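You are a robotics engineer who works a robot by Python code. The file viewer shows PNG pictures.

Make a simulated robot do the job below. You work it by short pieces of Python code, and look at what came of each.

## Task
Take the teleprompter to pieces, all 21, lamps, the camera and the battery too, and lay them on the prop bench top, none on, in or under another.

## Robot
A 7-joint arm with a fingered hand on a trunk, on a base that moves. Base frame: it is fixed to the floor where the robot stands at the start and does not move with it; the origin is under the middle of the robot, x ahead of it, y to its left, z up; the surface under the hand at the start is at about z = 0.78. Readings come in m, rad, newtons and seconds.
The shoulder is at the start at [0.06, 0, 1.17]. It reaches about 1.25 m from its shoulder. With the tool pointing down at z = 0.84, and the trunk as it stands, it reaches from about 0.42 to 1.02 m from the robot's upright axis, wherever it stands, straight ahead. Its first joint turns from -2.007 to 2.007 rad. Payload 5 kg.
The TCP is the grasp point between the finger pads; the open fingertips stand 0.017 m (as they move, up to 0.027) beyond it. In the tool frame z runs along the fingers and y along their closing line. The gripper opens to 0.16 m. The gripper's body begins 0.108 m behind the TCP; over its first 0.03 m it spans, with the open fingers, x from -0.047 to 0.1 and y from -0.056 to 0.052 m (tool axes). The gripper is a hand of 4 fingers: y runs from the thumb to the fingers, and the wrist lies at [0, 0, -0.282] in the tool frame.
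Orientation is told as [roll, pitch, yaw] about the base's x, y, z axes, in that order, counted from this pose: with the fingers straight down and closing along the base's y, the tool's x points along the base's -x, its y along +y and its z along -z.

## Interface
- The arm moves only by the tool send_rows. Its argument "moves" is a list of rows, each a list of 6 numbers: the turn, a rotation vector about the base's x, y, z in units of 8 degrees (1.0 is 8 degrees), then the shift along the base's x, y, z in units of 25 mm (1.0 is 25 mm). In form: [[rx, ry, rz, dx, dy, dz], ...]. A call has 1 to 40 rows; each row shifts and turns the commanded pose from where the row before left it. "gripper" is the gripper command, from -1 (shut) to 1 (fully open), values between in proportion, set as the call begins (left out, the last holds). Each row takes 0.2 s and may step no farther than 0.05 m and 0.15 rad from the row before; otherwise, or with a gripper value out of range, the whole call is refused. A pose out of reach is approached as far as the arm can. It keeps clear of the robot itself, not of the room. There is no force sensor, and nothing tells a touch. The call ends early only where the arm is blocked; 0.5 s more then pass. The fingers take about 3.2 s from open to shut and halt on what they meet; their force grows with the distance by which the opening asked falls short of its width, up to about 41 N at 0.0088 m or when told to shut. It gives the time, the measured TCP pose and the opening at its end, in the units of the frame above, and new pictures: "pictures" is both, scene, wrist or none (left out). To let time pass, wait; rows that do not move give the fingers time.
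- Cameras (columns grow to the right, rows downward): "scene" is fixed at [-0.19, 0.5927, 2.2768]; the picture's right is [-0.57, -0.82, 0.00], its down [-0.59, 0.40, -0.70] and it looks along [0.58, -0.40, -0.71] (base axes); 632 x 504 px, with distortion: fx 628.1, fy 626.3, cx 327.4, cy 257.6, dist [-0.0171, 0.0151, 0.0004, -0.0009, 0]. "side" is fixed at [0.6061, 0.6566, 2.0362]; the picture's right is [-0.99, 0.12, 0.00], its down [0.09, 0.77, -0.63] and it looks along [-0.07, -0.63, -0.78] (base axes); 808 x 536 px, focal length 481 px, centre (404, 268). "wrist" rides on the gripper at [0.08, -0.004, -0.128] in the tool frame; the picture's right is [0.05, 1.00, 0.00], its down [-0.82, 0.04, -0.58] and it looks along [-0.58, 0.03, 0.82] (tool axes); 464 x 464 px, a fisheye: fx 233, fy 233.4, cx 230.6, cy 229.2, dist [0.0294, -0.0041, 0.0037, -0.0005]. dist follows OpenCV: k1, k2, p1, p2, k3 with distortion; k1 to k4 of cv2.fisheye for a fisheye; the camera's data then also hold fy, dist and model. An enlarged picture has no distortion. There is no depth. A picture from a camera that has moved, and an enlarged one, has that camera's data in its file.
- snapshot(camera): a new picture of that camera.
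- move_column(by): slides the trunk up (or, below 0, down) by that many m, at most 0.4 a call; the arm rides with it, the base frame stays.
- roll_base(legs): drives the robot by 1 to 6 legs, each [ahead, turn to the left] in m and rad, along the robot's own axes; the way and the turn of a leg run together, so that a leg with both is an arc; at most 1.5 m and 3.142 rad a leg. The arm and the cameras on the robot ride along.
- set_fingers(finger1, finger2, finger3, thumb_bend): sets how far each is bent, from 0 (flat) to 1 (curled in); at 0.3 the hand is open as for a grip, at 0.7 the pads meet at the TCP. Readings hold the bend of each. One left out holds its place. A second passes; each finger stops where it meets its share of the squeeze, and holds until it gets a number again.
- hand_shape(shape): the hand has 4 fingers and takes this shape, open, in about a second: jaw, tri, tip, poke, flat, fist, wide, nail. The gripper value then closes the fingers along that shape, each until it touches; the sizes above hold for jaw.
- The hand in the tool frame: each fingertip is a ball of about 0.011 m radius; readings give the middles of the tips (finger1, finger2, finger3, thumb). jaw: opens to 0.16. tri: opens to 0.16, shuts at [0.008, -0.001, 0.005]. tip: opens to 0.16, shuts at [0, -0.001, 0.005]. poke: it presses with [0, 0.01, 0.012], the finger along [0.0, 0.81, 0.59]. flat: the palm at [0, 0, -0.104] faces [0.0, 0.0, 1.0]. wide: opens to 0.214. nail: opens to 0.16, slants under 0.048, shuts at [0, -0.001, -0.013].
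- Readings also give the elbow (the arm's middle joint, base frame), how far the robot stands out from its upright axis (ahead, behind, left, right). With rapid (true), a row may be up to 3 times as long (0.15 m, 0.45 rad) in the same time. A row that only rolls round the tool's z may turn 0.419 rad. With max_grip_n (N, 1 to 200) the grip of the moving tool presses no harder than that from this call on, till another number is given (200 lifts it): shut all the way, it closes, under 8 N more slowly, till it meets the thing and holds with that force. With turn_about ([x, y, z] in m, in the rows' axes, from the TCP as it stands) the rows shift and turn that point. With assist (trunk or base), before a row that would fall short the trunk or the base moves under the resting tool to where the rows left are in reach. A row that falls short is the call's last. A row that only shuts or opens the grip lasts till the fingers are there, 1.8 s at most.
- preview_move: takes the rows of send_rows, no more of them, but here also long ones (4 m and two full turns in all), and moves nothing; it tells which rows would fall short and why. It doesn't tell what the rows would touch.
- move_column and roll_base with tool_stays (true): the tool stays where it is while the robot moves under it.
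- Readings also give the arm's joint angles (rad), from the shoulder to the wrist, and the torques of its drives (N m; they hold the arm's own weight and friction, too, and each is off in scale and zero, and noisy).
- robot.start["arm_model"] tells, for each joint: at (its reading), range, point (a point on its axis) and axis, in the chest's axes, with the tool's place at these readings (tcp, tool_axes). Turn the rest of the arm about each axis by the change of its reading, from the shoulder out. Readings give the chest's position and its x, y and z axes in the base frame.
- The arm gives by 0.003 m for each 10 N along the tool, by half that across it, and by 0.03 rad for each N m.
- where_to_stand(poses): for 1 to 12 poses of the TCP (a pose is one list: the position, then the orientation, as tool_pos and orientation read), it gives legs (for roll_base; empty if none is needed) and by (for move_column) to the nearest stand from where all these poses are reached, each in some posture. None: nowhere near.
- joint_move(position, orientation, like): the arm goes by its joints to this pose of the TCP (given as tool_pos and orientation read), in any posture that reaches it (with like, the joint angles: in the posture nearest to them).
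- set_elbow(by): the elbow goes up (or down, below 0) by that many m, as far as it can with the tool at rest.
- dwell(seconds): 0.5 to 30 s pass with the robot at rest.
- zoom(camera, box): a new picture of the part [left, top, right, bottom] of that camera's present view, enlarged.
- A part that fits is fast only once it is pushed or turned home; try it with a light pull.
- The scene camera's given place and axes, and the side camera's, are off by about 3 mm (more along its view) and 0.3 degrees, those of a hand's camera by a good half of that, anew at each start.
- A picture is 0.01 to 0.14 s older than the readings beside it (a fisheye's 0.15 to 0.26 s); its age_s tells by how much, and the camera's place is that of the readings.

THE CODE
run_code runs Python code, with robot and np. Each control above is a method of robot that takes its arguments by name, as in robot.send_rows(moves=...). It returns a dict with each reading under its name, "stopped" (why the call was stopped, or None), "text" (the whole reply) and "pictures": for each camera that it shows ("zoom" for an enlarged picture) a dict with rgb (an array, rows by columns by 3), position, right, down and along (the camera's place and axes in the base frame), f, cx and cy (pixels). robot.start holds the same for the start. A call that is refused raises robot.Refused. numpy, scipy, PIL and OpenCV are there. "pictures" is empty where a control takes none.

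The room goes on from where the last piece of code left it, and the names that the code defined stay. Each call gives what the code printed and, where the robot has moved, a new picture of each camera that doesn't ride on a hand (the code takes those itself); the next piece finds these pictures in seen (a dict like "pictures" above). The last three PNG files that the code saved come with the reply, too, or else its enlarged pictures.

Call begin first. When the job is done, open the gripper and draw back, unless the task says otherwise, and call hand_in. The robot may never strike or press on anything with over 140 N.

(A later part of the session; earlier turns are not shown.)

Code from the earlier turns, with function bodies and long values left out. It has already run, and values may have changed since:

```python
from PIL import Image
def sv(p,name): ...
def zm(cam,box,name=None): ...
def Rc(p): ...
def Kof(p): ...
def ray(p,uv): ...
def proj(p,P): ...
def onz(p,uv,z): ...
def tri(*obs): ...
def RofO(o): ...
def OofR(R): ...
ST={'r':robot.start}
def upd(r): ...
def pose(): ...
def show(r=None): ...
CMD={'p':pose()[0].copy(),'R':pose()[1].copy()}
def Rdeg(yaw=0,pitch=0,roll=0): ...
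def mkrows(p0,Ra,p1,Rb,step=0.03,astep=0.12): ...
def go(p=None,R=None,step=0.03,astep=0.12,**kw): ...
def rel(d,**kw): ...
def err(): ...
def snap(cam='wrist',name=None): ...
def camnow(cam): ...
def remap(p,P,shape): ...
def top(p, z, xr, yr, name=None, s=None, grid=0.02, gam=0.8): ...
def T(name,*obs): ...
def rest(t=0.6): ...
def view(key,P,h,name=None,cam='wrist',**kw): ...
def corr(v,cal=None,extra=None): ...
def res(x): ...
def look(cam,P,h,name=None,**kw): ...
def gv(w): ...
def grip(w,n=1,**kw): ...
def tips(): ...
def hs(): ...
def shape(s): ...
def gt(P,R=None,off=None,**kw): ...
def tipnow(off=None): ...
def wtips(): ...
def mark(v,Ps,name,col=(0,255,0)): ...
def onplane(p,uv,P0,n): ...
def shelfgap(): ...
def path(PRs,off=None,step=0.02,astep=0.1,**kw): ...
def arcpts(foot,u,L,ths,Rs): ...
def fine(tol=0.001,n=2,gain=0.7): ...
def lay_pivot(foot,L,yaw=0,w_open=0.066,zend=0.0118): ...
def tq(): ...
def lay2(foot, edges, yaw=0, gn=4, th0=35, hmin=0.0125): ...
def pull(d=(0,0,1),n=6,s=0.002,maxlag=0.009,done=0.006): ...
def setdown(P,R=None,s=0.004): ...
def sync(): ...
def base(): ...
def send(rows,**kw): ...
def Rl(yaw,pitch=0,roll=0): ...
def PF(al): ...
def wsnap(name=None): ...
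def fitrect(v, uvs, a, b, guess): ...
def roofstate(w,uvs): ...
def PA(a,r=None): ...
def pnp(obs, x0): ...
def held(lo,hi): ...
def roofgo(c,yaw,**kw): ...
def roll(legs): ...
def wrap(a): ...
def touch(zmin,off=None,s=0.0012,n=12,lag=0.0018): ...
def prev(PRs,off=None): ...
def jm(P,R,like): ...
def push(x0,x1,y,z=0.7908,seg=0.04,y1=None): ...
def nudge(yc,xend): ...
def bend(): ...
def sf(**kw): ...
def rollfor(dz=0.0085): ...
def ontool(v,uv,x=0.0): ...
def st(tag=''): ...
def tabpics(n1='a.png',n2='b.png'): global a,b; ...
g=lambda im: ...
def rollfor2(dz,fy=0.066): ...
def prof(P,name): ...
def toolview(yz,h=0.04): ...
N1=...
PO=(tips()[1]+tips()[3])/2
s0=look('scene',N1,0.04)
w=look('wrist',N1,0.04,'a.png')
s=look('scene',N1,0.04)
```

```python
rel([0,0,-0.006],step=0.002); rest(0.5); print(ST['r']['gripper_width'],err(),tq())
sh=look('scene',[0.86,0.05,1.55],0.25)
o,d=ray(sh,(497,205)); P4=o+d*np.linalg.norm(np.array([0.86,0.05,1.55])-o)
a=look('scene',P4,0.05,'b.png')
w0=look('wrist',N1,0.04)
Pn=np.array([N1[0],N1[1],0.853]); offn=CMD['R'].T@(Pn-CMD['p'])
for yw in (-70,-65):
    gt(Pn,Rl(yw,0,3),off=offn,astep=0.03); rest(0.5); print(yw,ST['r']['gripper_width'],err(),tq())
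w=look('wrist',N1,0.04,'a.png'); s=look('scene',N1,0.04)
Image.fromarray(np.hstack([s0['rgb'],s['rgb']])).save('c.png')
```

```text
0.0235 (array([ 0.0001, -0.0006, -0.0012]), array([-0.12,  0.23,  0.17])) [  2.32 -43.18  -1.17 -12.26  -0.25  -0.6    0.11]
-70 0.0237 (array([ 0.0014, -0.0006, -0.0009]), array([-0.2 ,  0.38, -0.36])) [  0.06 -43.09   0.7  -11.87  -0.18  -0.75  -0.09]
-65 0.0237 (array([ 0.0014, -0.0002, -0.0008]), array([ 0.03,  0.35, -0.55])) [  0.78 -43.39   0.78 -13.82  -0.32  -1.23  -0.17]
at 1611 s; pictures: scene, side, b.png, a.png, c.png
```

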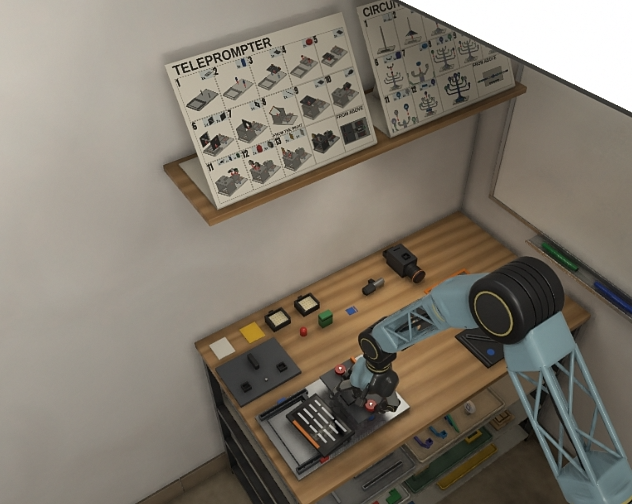

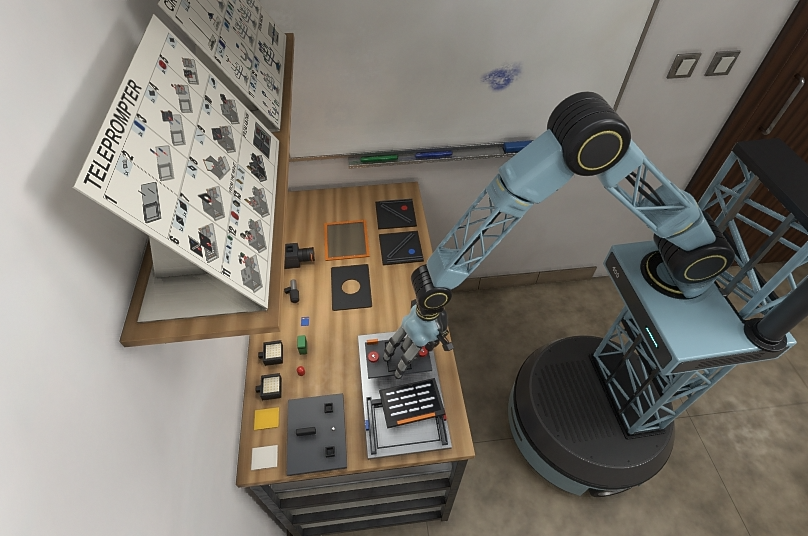

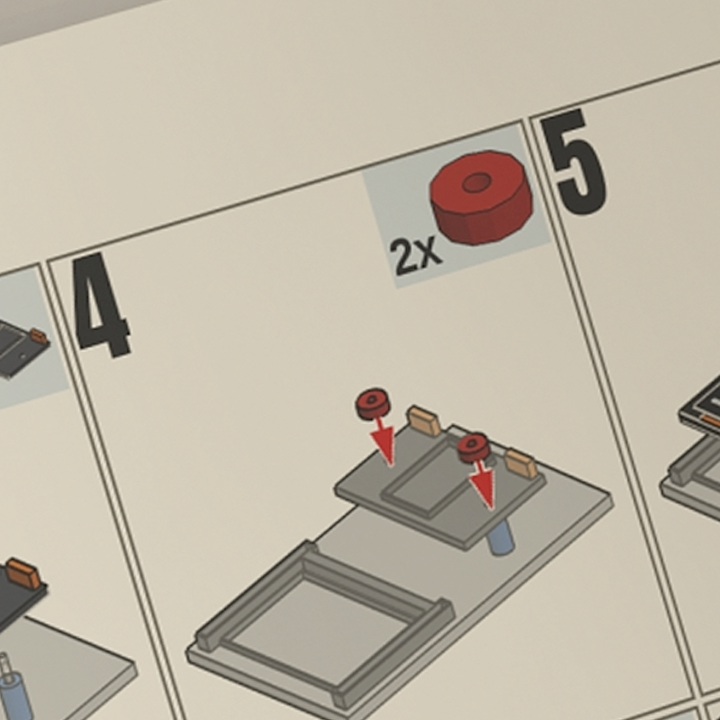

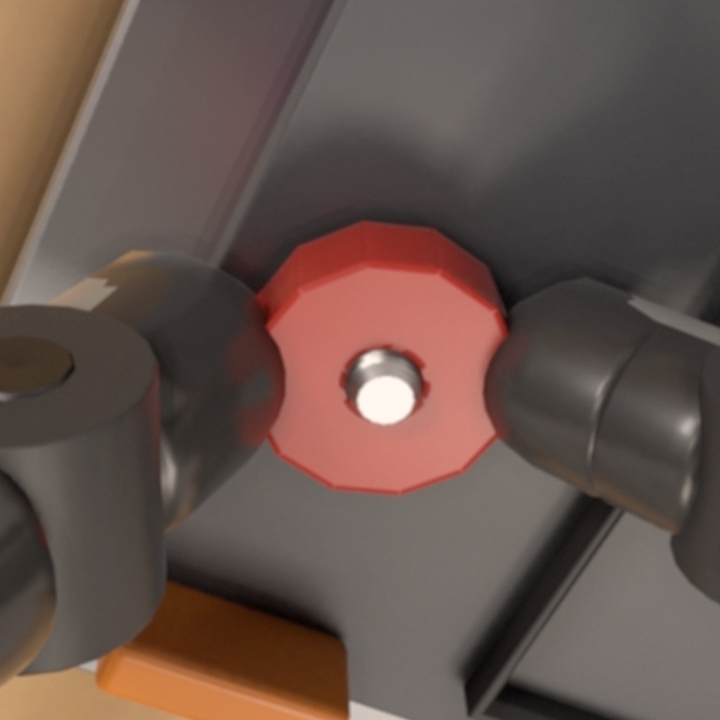

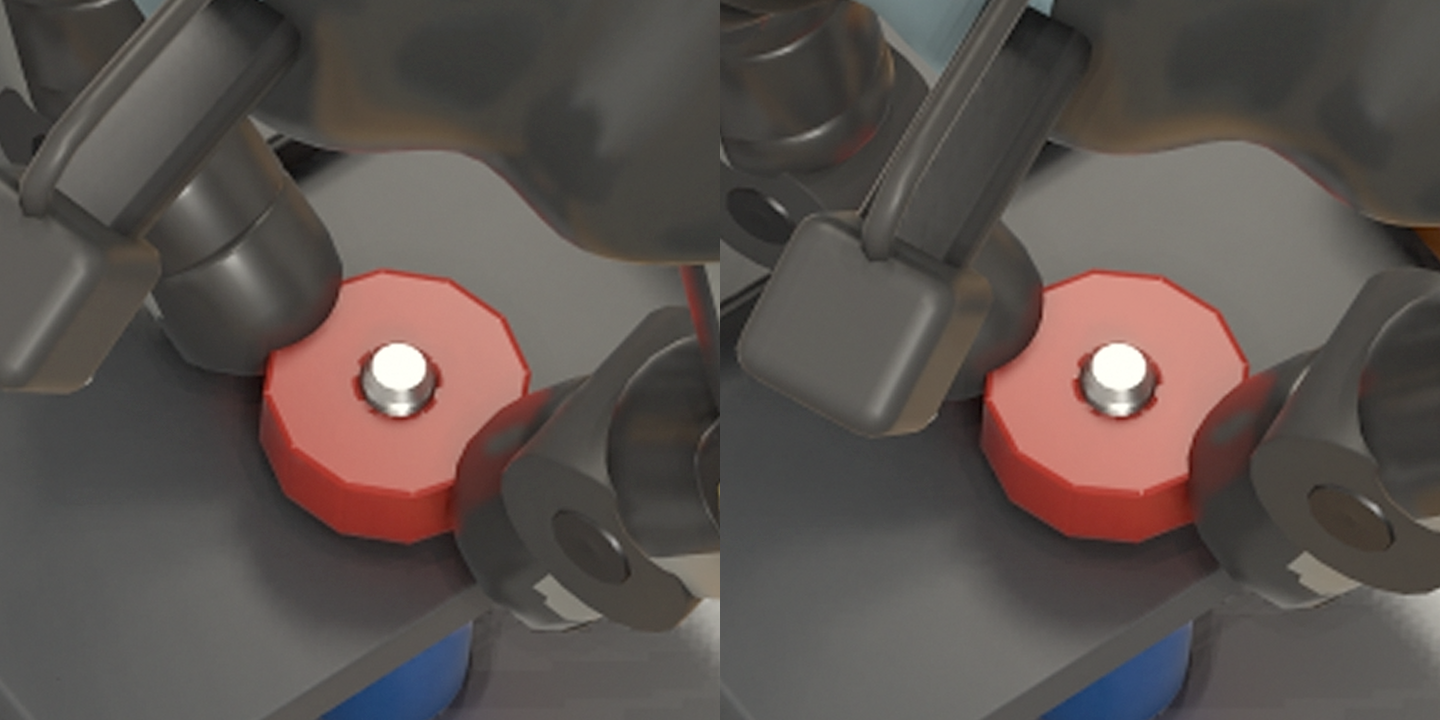

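```python
ims=[]
for yw in (-60,-55,-48,-40):
    gt(Pn,Rl(yw,0,3),off=offn,astep=0.03); rest(0.5); print(yw,ST['r']['gripper_width'],err(),tq())
    w=look('wrist',N1,0.03); ims.append(top(w,0.8515,(0.448,0.498),(-0.018,0.032),s=8000,grid=0)[:400,:400])
    if abs(tq()[6])>0.6: break
Image.fromarray(np.hstack(ims)).save('a.png')
s=look('scene',N1,0.04,'b.png')
```

```text
-60 0.0237 (array([-0.0002,  0.0008, -0.0002]), array([ 0.09,  0.54, -1.02])) [  1.88 -42.6    0.02 -14.16  -0.89  -1.63  -0.48]
-55 0.0237 (array([-0.0008,  0.0029, -0.0001]), array([ 0.27,  0.83, -1.32])) [  2.86 -42.84  -1.18 -14.61  -1.41  -1.79  -0.68]
at 1613 s; pictures: scene, side, a.png, b.png
```

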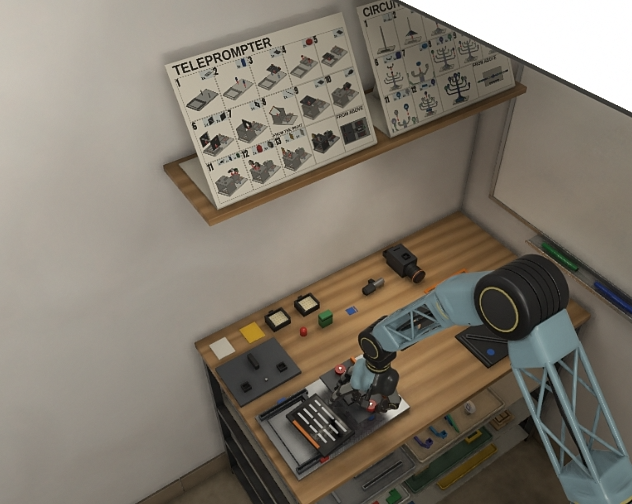

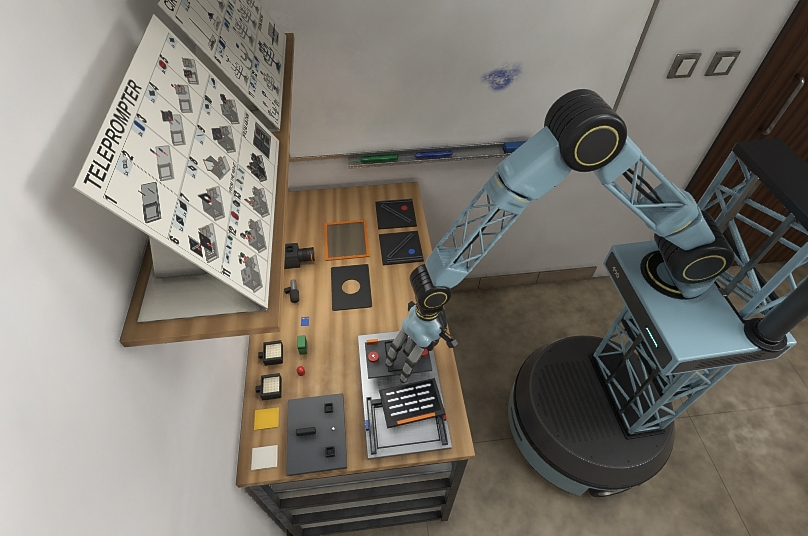

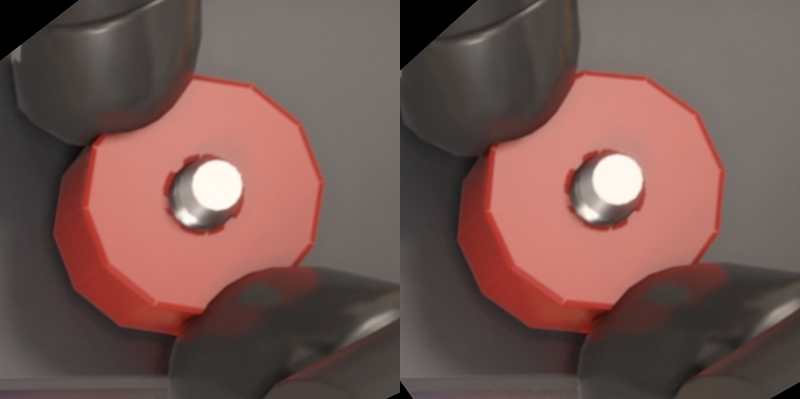

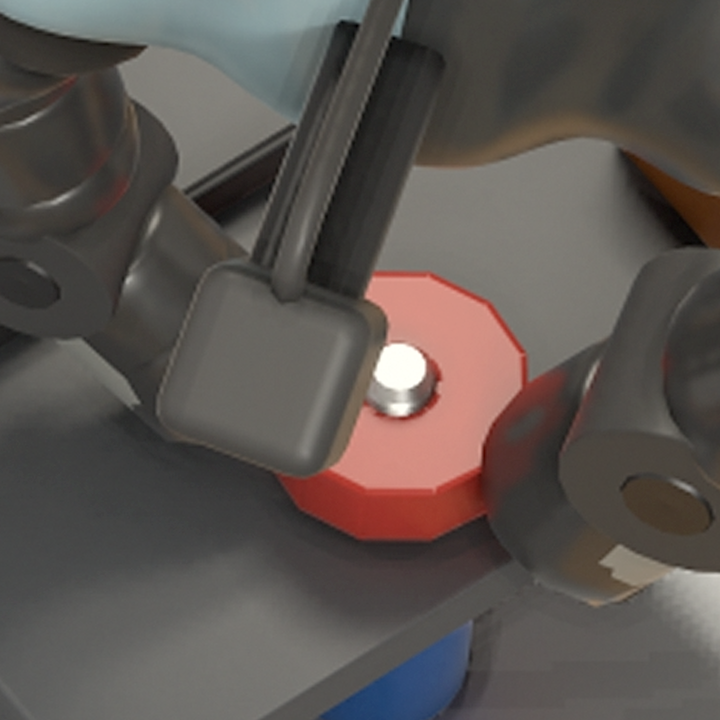

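```python
gt(Pn,Rl(-75,0,3),off=offn,astep=0.04); rest(0.5); print(ST['r']['gripper_width'],err(),tq())
send([[0]*6]*2,gripper=gv(0.010),max_grip_n=40); rest(0.6); print(ST['r']['gripper_width'],wtips()[[1,3]].round(4).tolist(),err()[0],tq()[[1,3]])
b0=look('scene',[0.45,0.0,0.82],0.07)
p0=pose()[0]
for i in range(9):
    rel([0,0,0.0015]); rest(0.5); mv=pose()[0][2]-p0[2]
    print(i,'moved %.4f'%mv,err()[0],ST['r']['gripper_width'],tq()[[1,3]])
    if mv>0.0035 or tq()[1]<-56.5 or ST['r']['gripper_width']<0.018: break
w=look('wrist',N1,0.04,'a.png'); s=look('scene',[0.45,0.0,0.82],0.07)
Image.fromarray(np.hstack([b0['rgb'],s['rgb']])).save('c.png')
```

```text
0.0235 (array([ 0.0006,  0.0025, -0.0003]), array([0.09, 0.34, 0.4 ])) [  2.73 -41.86  -1.94 -12.6   -0.32  -0.97   0.19]
0.0236 [[0.4941, 0.015, 0.8542], [0.4509, 0.0025, 0.8537]] [ 0.0005  0.0024 -0.0006] [-42.22 -12.87]
0 moved 0.0000 [ 0.0005  0.0024 -0.0021] 0.0236 [-43.15 -12.92]
1 moved 0.0003 [ 0.0005  0.0024 -0.0033] 0.0236 [-45.48 -13.37]
2 moved 0.0005 [ 0.0004  0.0023 -0.0046] 0.0235 [-46.76 -13.61]
3 moved 0.0000 [-0.0002  0.0013 -0.0066] 0.0235 [-49.51 -14.51]
4 moved 0.0002 [-0.0001  0.0014 -0.0079] 0.0235 [-51.5  -15.79]
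5 moved 0.0021 [-0.0006  0.0018 -0.0075] 0.0236 [-52.79 -16.3 ]
6 moved 0.0113 [ 0.0007 -0.0003  0.0002] 0.0165 [-39.58 -11.45]
at 1623 s; pictures: scene, side, a.png, c.png
```

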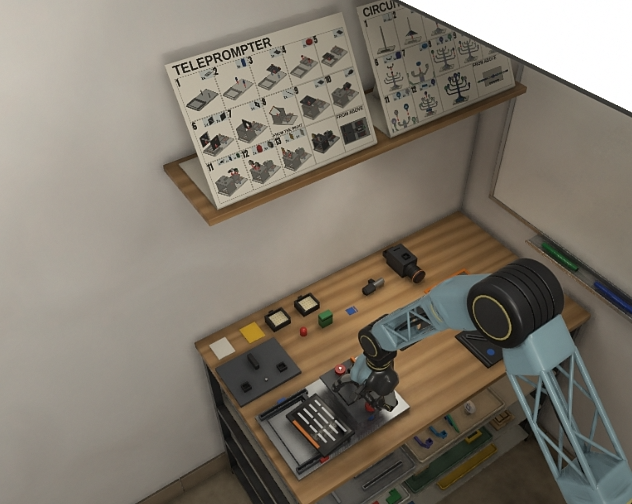

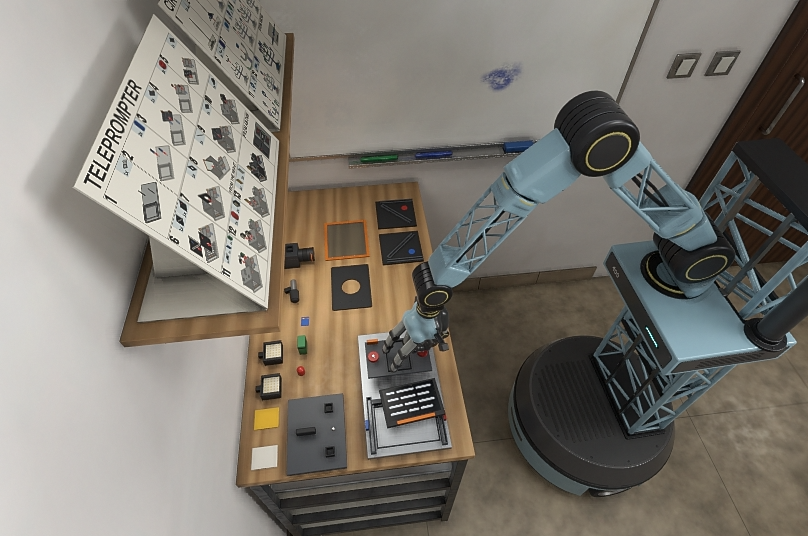

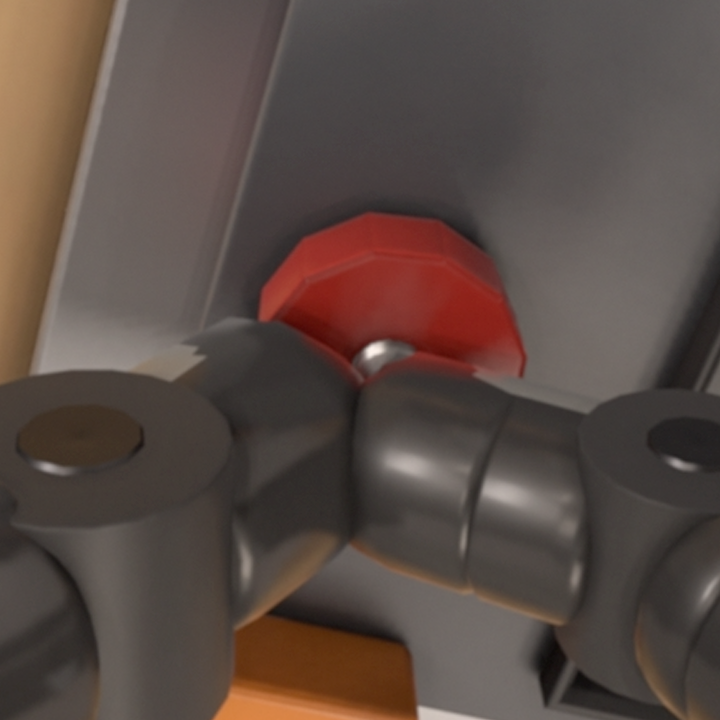

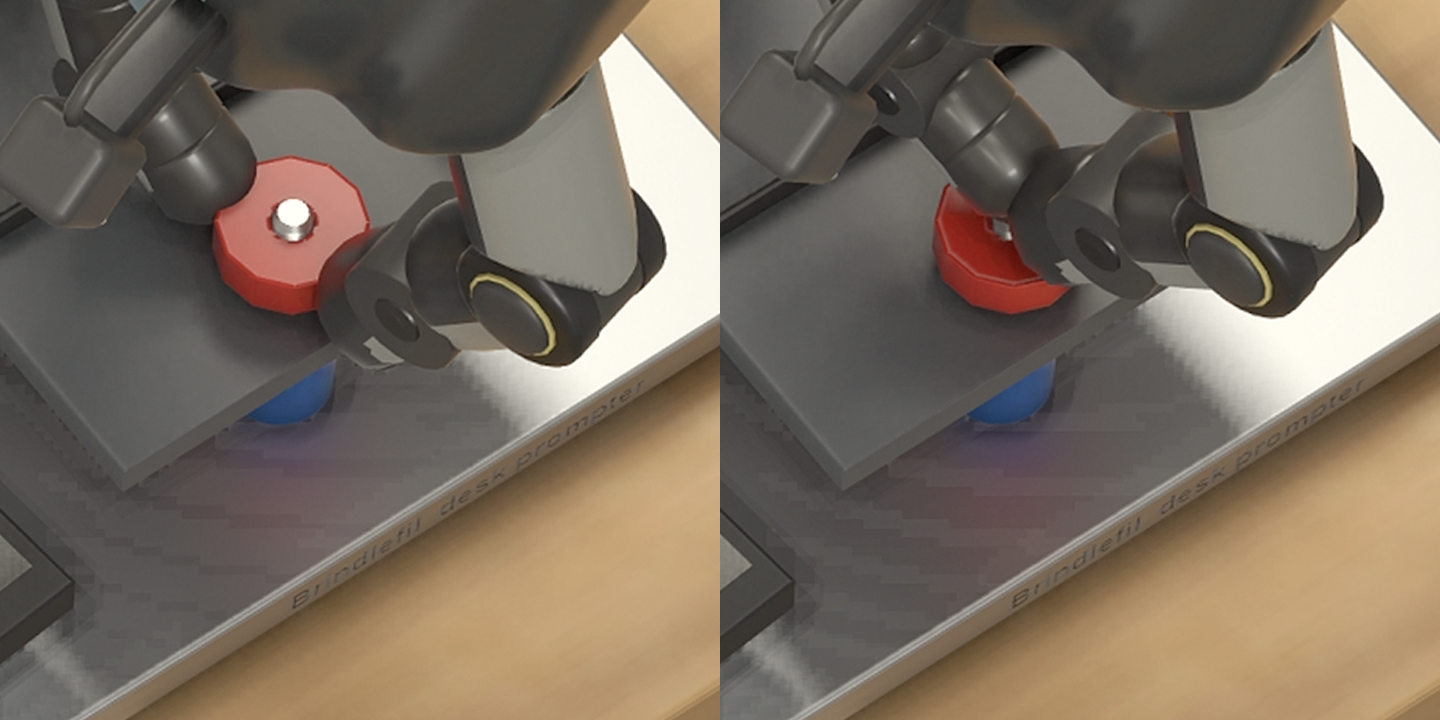

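```python
grip(0.042,n=2); rest(0.5); rel([0,0,0.05],step=0.015); gt([0.473,0.0066,0.91],Rl(-90)); rest(0.6)
w=look('wrist',[0.473,0.0066,0.85],0.05,'a.png')
rel([-0.0,-0.15,0.08],step=0.03); rest(0.6)
n1=look('scene',N1,0.03); n2=look('scene',[0.609,0.008,0.8515],0.03)
m1=look('side',N1,0.03); m2=look('side',[0.609,0.008,0.8515],0.03)
Image.fromarray(np.vstack([np.hstack([n1['rgb'],n2['rgb']]),np.hstack([m1['rgb'],m2['rgb']])])).save('b.png')
c=look('scene',[0.88,-0.52,1.58],0.25,'c.png')
```

```text
at 1630 s; pictures: scene, side, a.png, b.png, c.png
```

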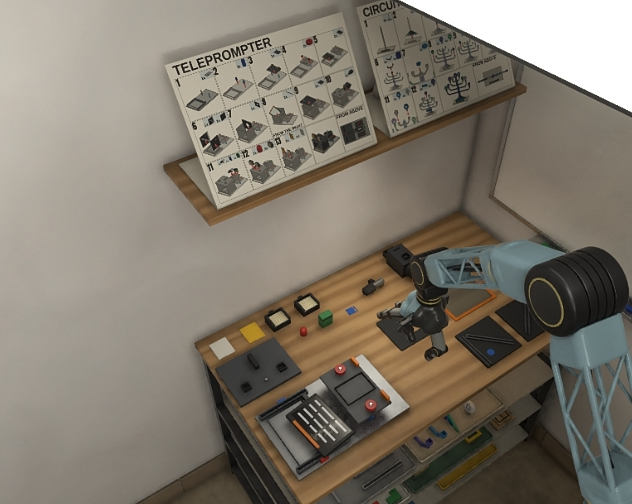

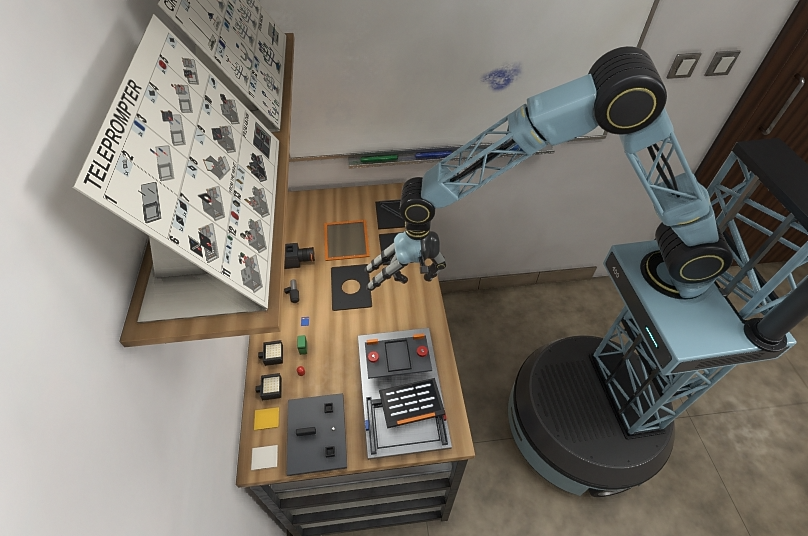

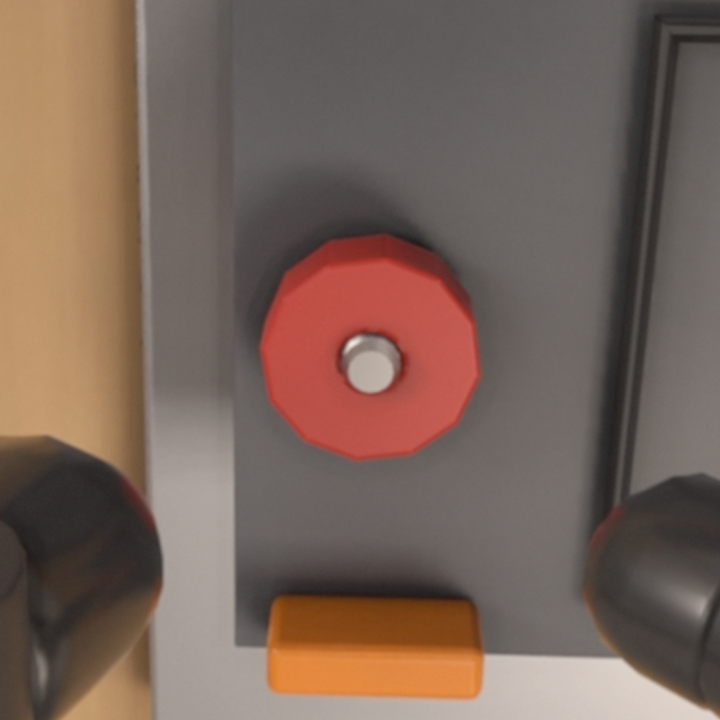

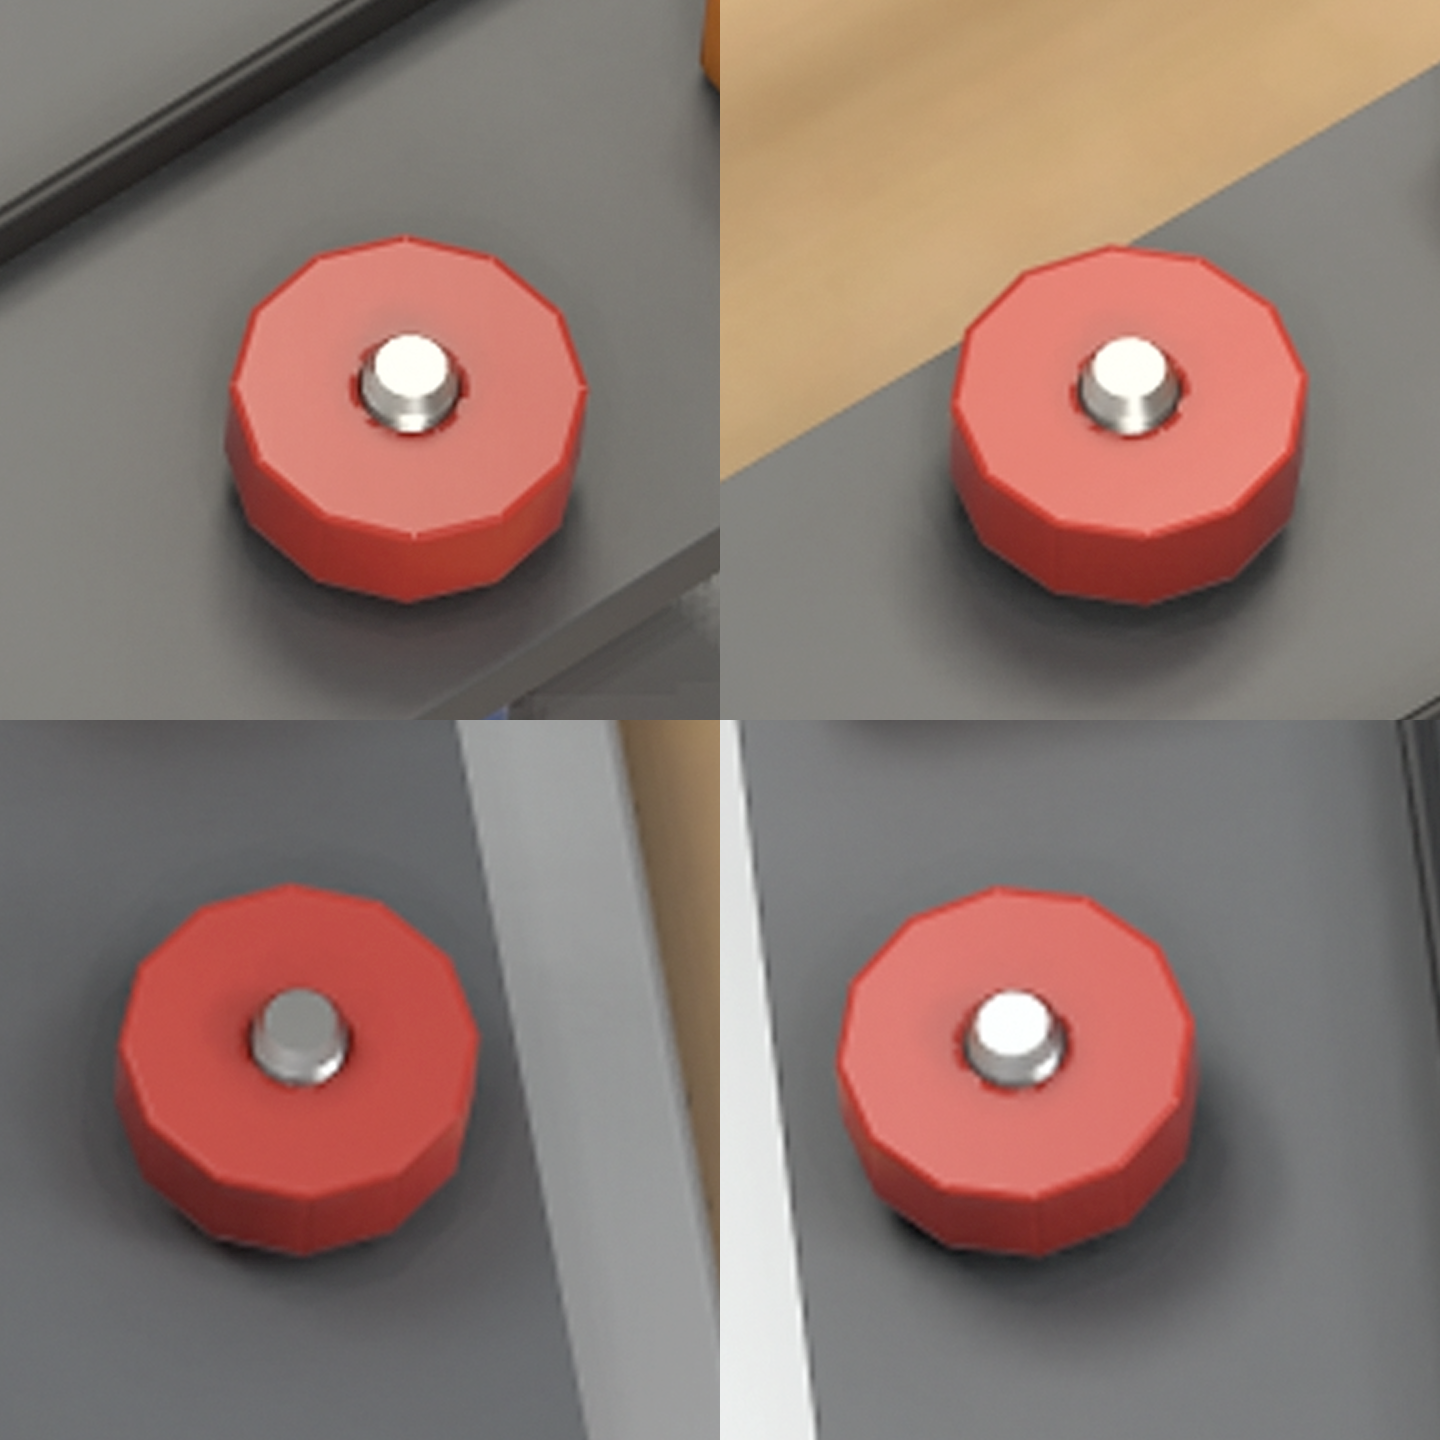

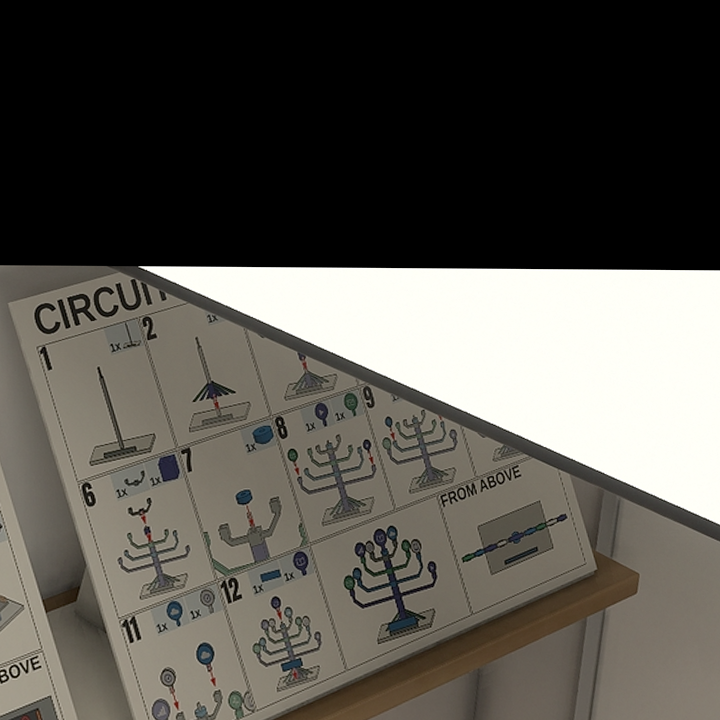

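```python
N1=np.array([0.4728,0.0070,0.8515])
gt([N1[0],N1[1],0.90],Rl(-79,0,1.5),off=PO,step=0.03); grip(0.039,n=2,max_grip_n=25)
gt([N1[0],N1[1],0.87],off=PO,step=0.012); fine()
gt([N1[0],N1[1],0.8545],off=PO,step=0.004); rest(0.5); print(wtips()[[1,3]],tq())
grip(0.031,n=2); rest(0.5); send([[0]*6]*2,gripper=gv(0.015)); rest(0.8); print(ST['r']['gripper_width'],wtips()[[1,3]].round(4).tolist(),err()[0],tq())
Pn=CMD['p']+CMD['R']@PO; offn=PO.copy()
def nutim(N):
    w=look('wrist',N,0.03); return top(w,0.8515,(N[0]-0.022,N[0]+0.022),(N[1]-0.022,N[1]+0.022),s=8000,grid=0)[:350,:350]
ims=[nutim(N1)]
for yw in (-84,-89,-94):
    gt(Pn,Rl(yw,0,1.5),off=offn,astep=0.03); rest(0.5); print(yw,ST['r']['gripper_width'],err(),tq()); ims.append(nutim(N1))
    if abs(tq()[6])>0.55: break
Image.fromarray(np.hstack(ims)).save('a.png')
```

```text
[[0.5019 0.0128 0.8545]
 [0.442  0.0005 0.8551]] [  1.01 -41.97  -0.02 -10.79  -0.05  -0.53   0.  ]
0.0242 [[0.4956, 0.0098, 0.8539], [0.451, 0.0018, 0.8564]] [ 0.0008 -0.0011 -0.0003] [  0.63 -44.21   0.3  -12.89  -0.03  -0.66   0.13]
-84 0.0243 (array([ 0.0005, -0.0012, -0.001 ]), array([-0.1 , -0.17,  0.69])) [  1.04 -41.89  -0.45 -12.34   0.11  -0.82   0.18]
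-89 0.0243 (array([ 0.0003, -0.0011, -0.001 ]), array([ 0.  , -0.1 ,  0.54])) [  0.82 -41.58  -0.29 -11.71   0.15  -0.74   0.27]
-94 0.0242 (array([ 0.0004, -0.0012, -0.0007]), array([-0.01, -0.16,  0.44])) [  0.93 -43.05  -0.53 -12.91   0.17  -0.82   0.21]
at 1647 s; pictures: scene, side, a.png
```

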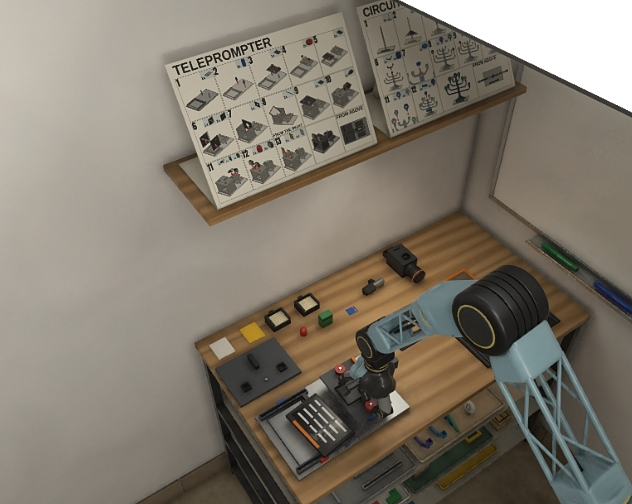

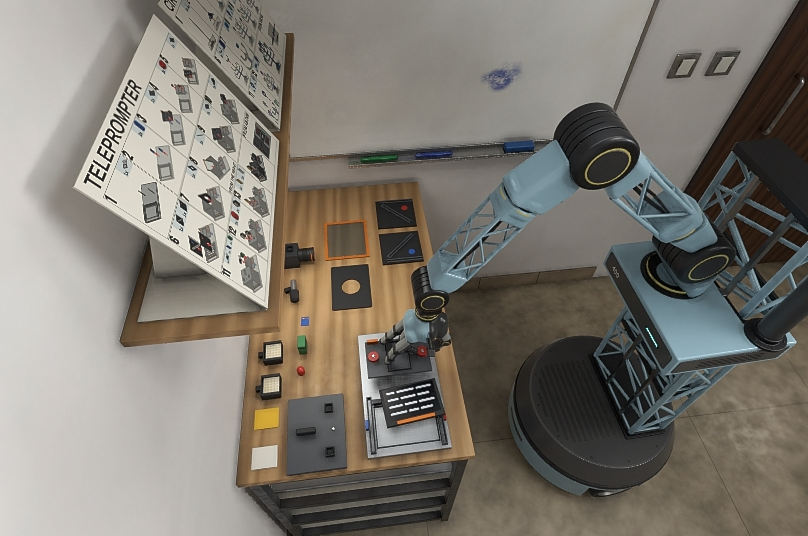

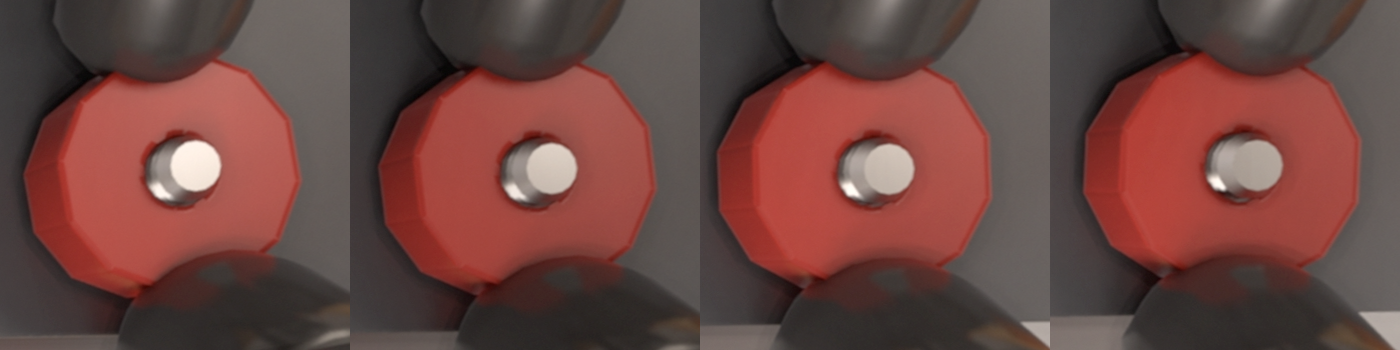

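```python
p0=pose()[0]
for i in range(4):
    rel([0,0,0.0015]); rest(0.5); mv=pose()[0][2]-p0[2]
    print(i,'moved %.4f'%mv,err()[0],ST['r']['gripper_width'],tq()[[1,3]])
    if mv>0.0035 or tq()[1]<-49: break
w=look('wrist',N1,0.04,'a.png'); s=look('scene',N1,0.04,'b.png')
```

```text
0 moved 0.0005 [-0.0004 -0.0017 -0.0017] 0.0241 [-44.12 -12.17]
1 moved 0.0011 [-0.0004 -0.0018 -0.0026] 0.024 [-46.14 -12.76]
2 moved 0.0091 [ 0.0026 -0.0033  0.0039] 0.0187 [-35.3   -6.76]
at 1650 s; pictures: scene, side, a.png, b.png
```

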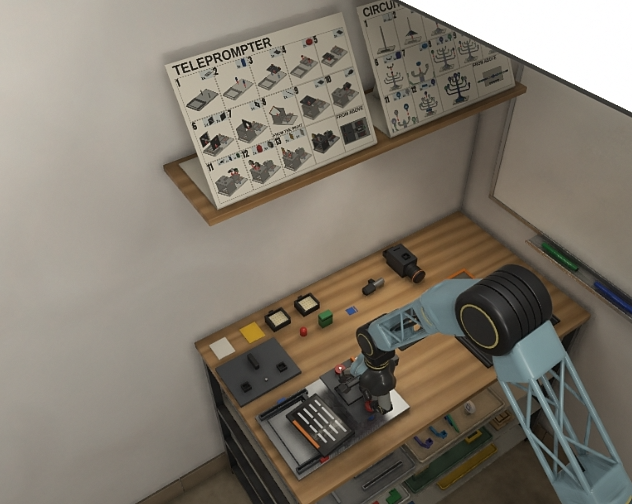

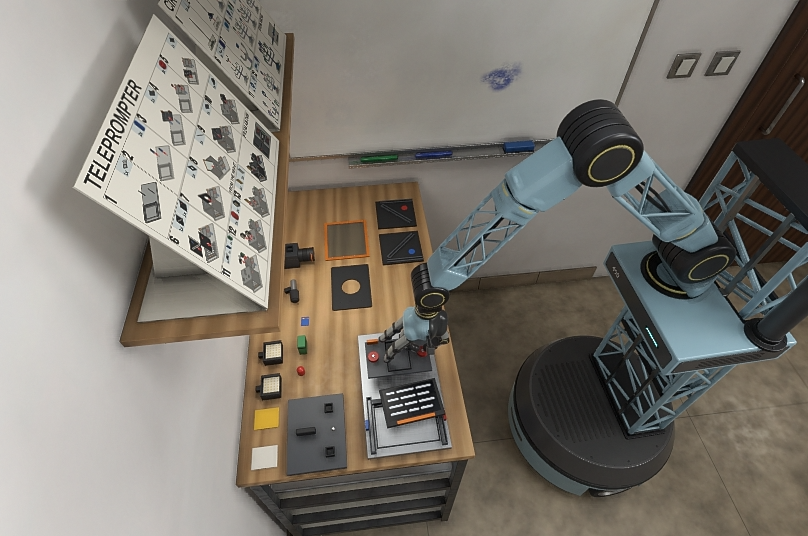

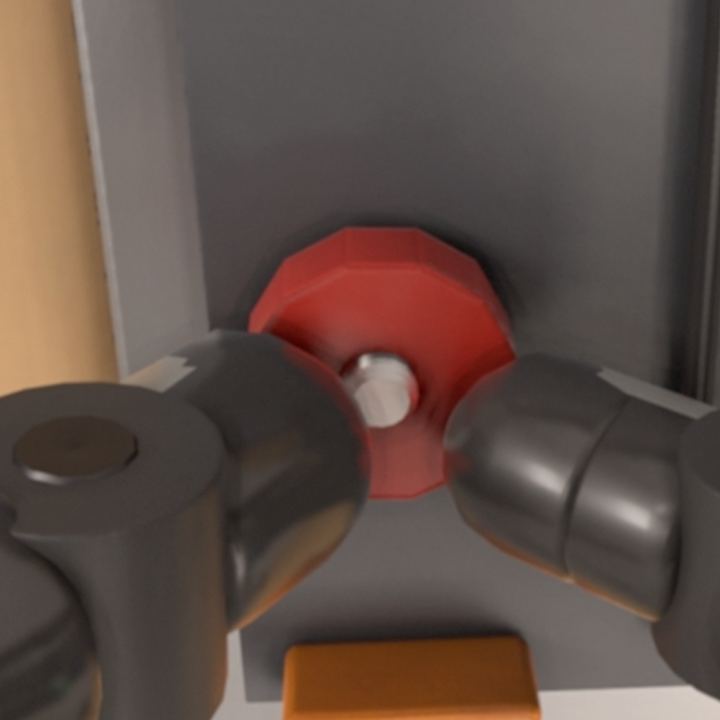

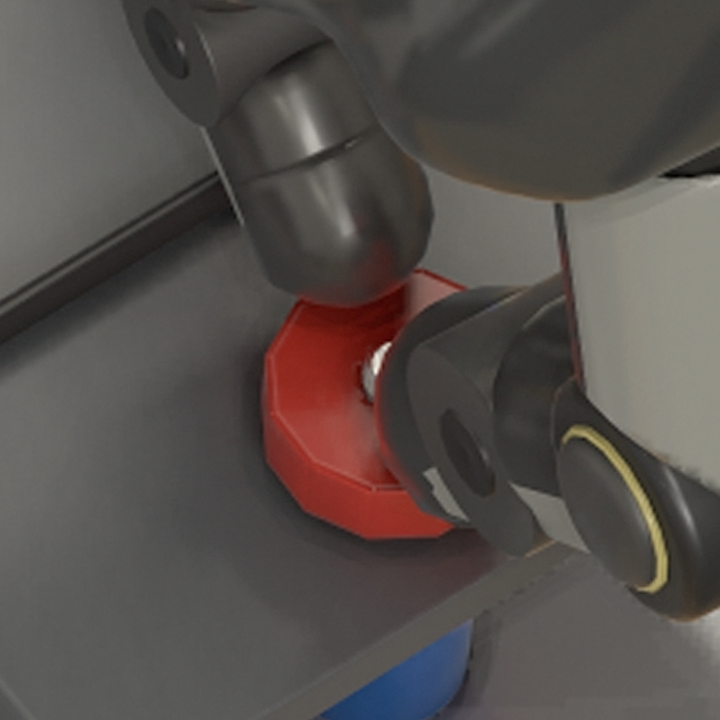

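```python
grip(0.039,n=2); rest(0.5)
gt([N1[0],N1[1],0.872],Rl(-108,0,3),off=PO,step=0.012); fine()
gt([N1[0],N1[1],0.8535],off=PO,step=0.004); rest(0.5); print(wtips()[[1,3]],tq())
grip(0.031,n=2); rest(0.5); send([[0]*6]*2,gripper=gv(0.019),max_grip_n=20); rest(0.8); print(ST['r']['gripper_width'],wtips()[[1,3]].round(4).tolist(),err()[0],tq())
Pn=CMD['p']+CMD['R']@PO
ims=[nutim(N1)]
for yw in (-100,-92,-85,-78,-72):
    gt(Pn,Rl(yw,0,3),off=offn,astep=0.03); rest(0.5); print(yw,ST['r']['gripper_width'],err(),tq()); ims.append(nutim(N1))
    if abs(tq()[6])>0.55: break
while len(ims)<6: ims.append(ims[0]*0)
Image.fromarray(np.vstack([np.hstack(ims[:3]),np.hstack(ims[3:])])).save('a.png')
```

```text
[[ 0.5009 -0.0015  0.8538]
 [ 0.4421  0.0178  0.8528]] [  0.26 -40.38  -1.34 -11.7   -0.01  -0.94   0.04]
0.0273 [[0.4964, 0.0005, 0.8539], [0.4515, 0.0147, 0.8536]] [ 0.0023 -0.     -0.0011] [  1.16 -40.72  -2.24 -10.72  -0.17  -0.56   0.04]
-100 0.0268 (array([ 0.0017,  0.0008, -0.0005]), array([ 0.44, -0.12, -0.38])) [  2.6  -40.05  -2.9   -9.6   -0.45  -0.14  -0.06]
-92 0.0264 (array([ 0.0017,  0.0011, -0.0006]), array([ 0.51, -0.23, -0.53])) [  4.08 -39.1   -3.98  -9.64  -0.83  -0.4   -0.11]
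-85 0.0264 (array([ 0.0018,  0.001 , -0.0006]), array([ 0.17, -0.02, -0.49])) [  0.63 -40.92  -0.4  -11.02  -0.19  -0.49  -0.15]
-78 0.0264 (array([ 0.0017,  0.0006, -0.0006]), array([ 0.23,  0.01, -0.67])) [  0.84 -40.65  -0.37 -10.69  -0.35  -0.46  -0.22]
-72 0.0263 (array([ 0.0017,  0.0008, -0.0004]), array([ 0.16,  0.25, -0.31])) [ -0.11 -42.87   1.31 -11.83  -0.02  -0.66  -0.11]
at 1671 s; pictures: scene, side, a.png
```

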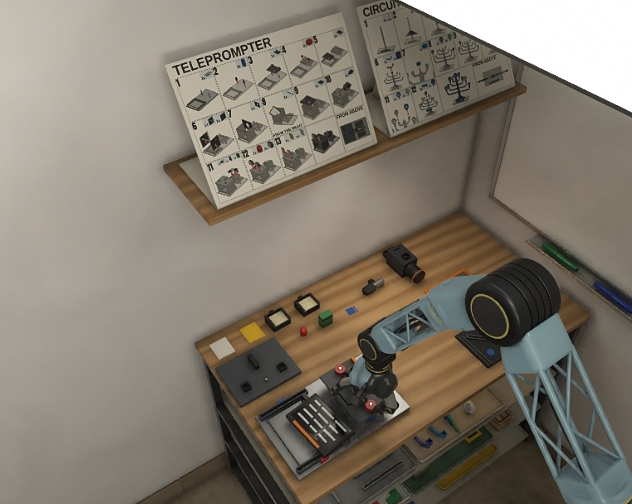

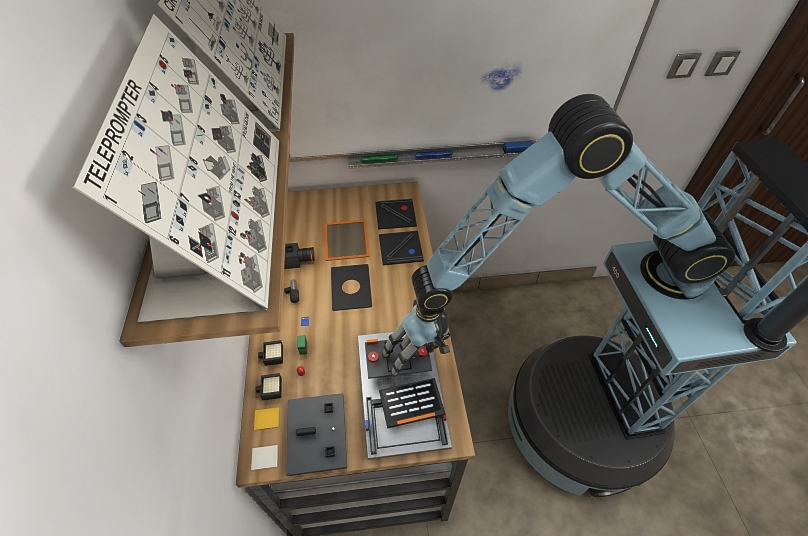

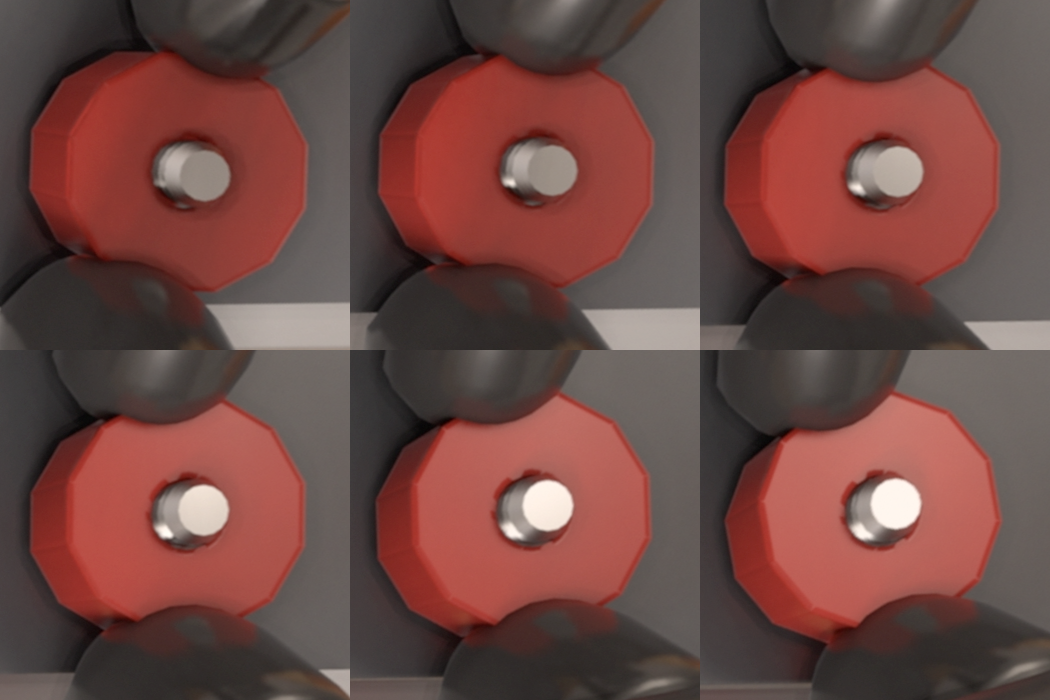

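```python
print(tips())
def nutang(N,cam='side'):
    v=look(cam,N,0.025); im=top(v,N[2],(N[0]-0.02,N[0]+0.02),(N[1]-0.02,N[1]+0.02),s=10000,grid=0,gam=1.0)
    return im
def stroke(N,y0,y1,roll=1.5,z=0.8542,open_after=True,F=25):
    gt([N[0],N[1],0.872],Rl(y0,0,roll),off=PO,step=0.012,astep=0.15); fine()
    gt([N[0],N[1],z],off=PO,step=0.004); rest(0.5)
    grip(0.031,n=2,max_grip_n=F); rest(0.5); send([[0]*6]*2,gripper=gv(0.016)); rest(0.8); print('grip',ST['r']['gripper_width'],wtips()[[1,3]].round(4).tolist(),err()[0],tq()[6])
    Pn=CMD['p']+CMD['R']@PO; ims=[nutim(N)]
    for yw in np.linspace(y0,y1,7)[1:]:
        gt(Pn,Rl(yw,0,roll),off=PO,astep=0.05); rest(0.5); print(round(yw),ST['r']['gripper_width'],err()[0],tq()[[0,1,6]])
        ims.append(nutim(N))
        if abs(tq()[6])>0.55 or ST['r']['gripper_width']<0.02: print('stop'); break
    if open_after: grip(0.039,n=2); rest(0.5); rel([0,0,0.018],step=0.008)
    return ims
grip(0.039,n=2); rest(0.5); rel([0,0,0.018],step=0.008)
ims=stroke(N1,-137,-47)
while len(ims)<8: ims.append(ims[0]*0)
Image.fromarray(np.vstack([np.hstack(ims[:4]),np.hstack(ims[4:8])])).save('a.png')
```

```text
[[ 0.03    0.0949  0.0036]
 [-0.0005  0.0215  0.0051]
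 [-0.0298  0.0943  0.0042]
 [ 0.0008 -0.0243  0.0022]]
grip 0.0261 [[0.4884, -0.0086, 0.8543], [0.457, 0.0262, 0.856]] [ 0.0004  0.0015 -0.0001] 0.13
-122 0.0248 [0.0004 0.0015 0.0004] [ -0.24 -40.67  -0.07]
-107 0.0249 [0.0008 0.0015 0.0007] [  0.79 -41.45  -0.04]
-92 0.0249 [0.     0.0007 0.0016] [  0.96 -40.89  -0.03]
-77 0.0248 [0.     0.0007 0.0018] [  0.12 -41.47   0.07]
-62 0.0248 [0.     0.0006 0.002 ] [  0.55 -41.27   0.01]
-47 0.0243 [0.0002 0.0008 0.0022] [ -1.17 -41.33   0.02]
at 1700 s; pictures: scene, side, a.png
```

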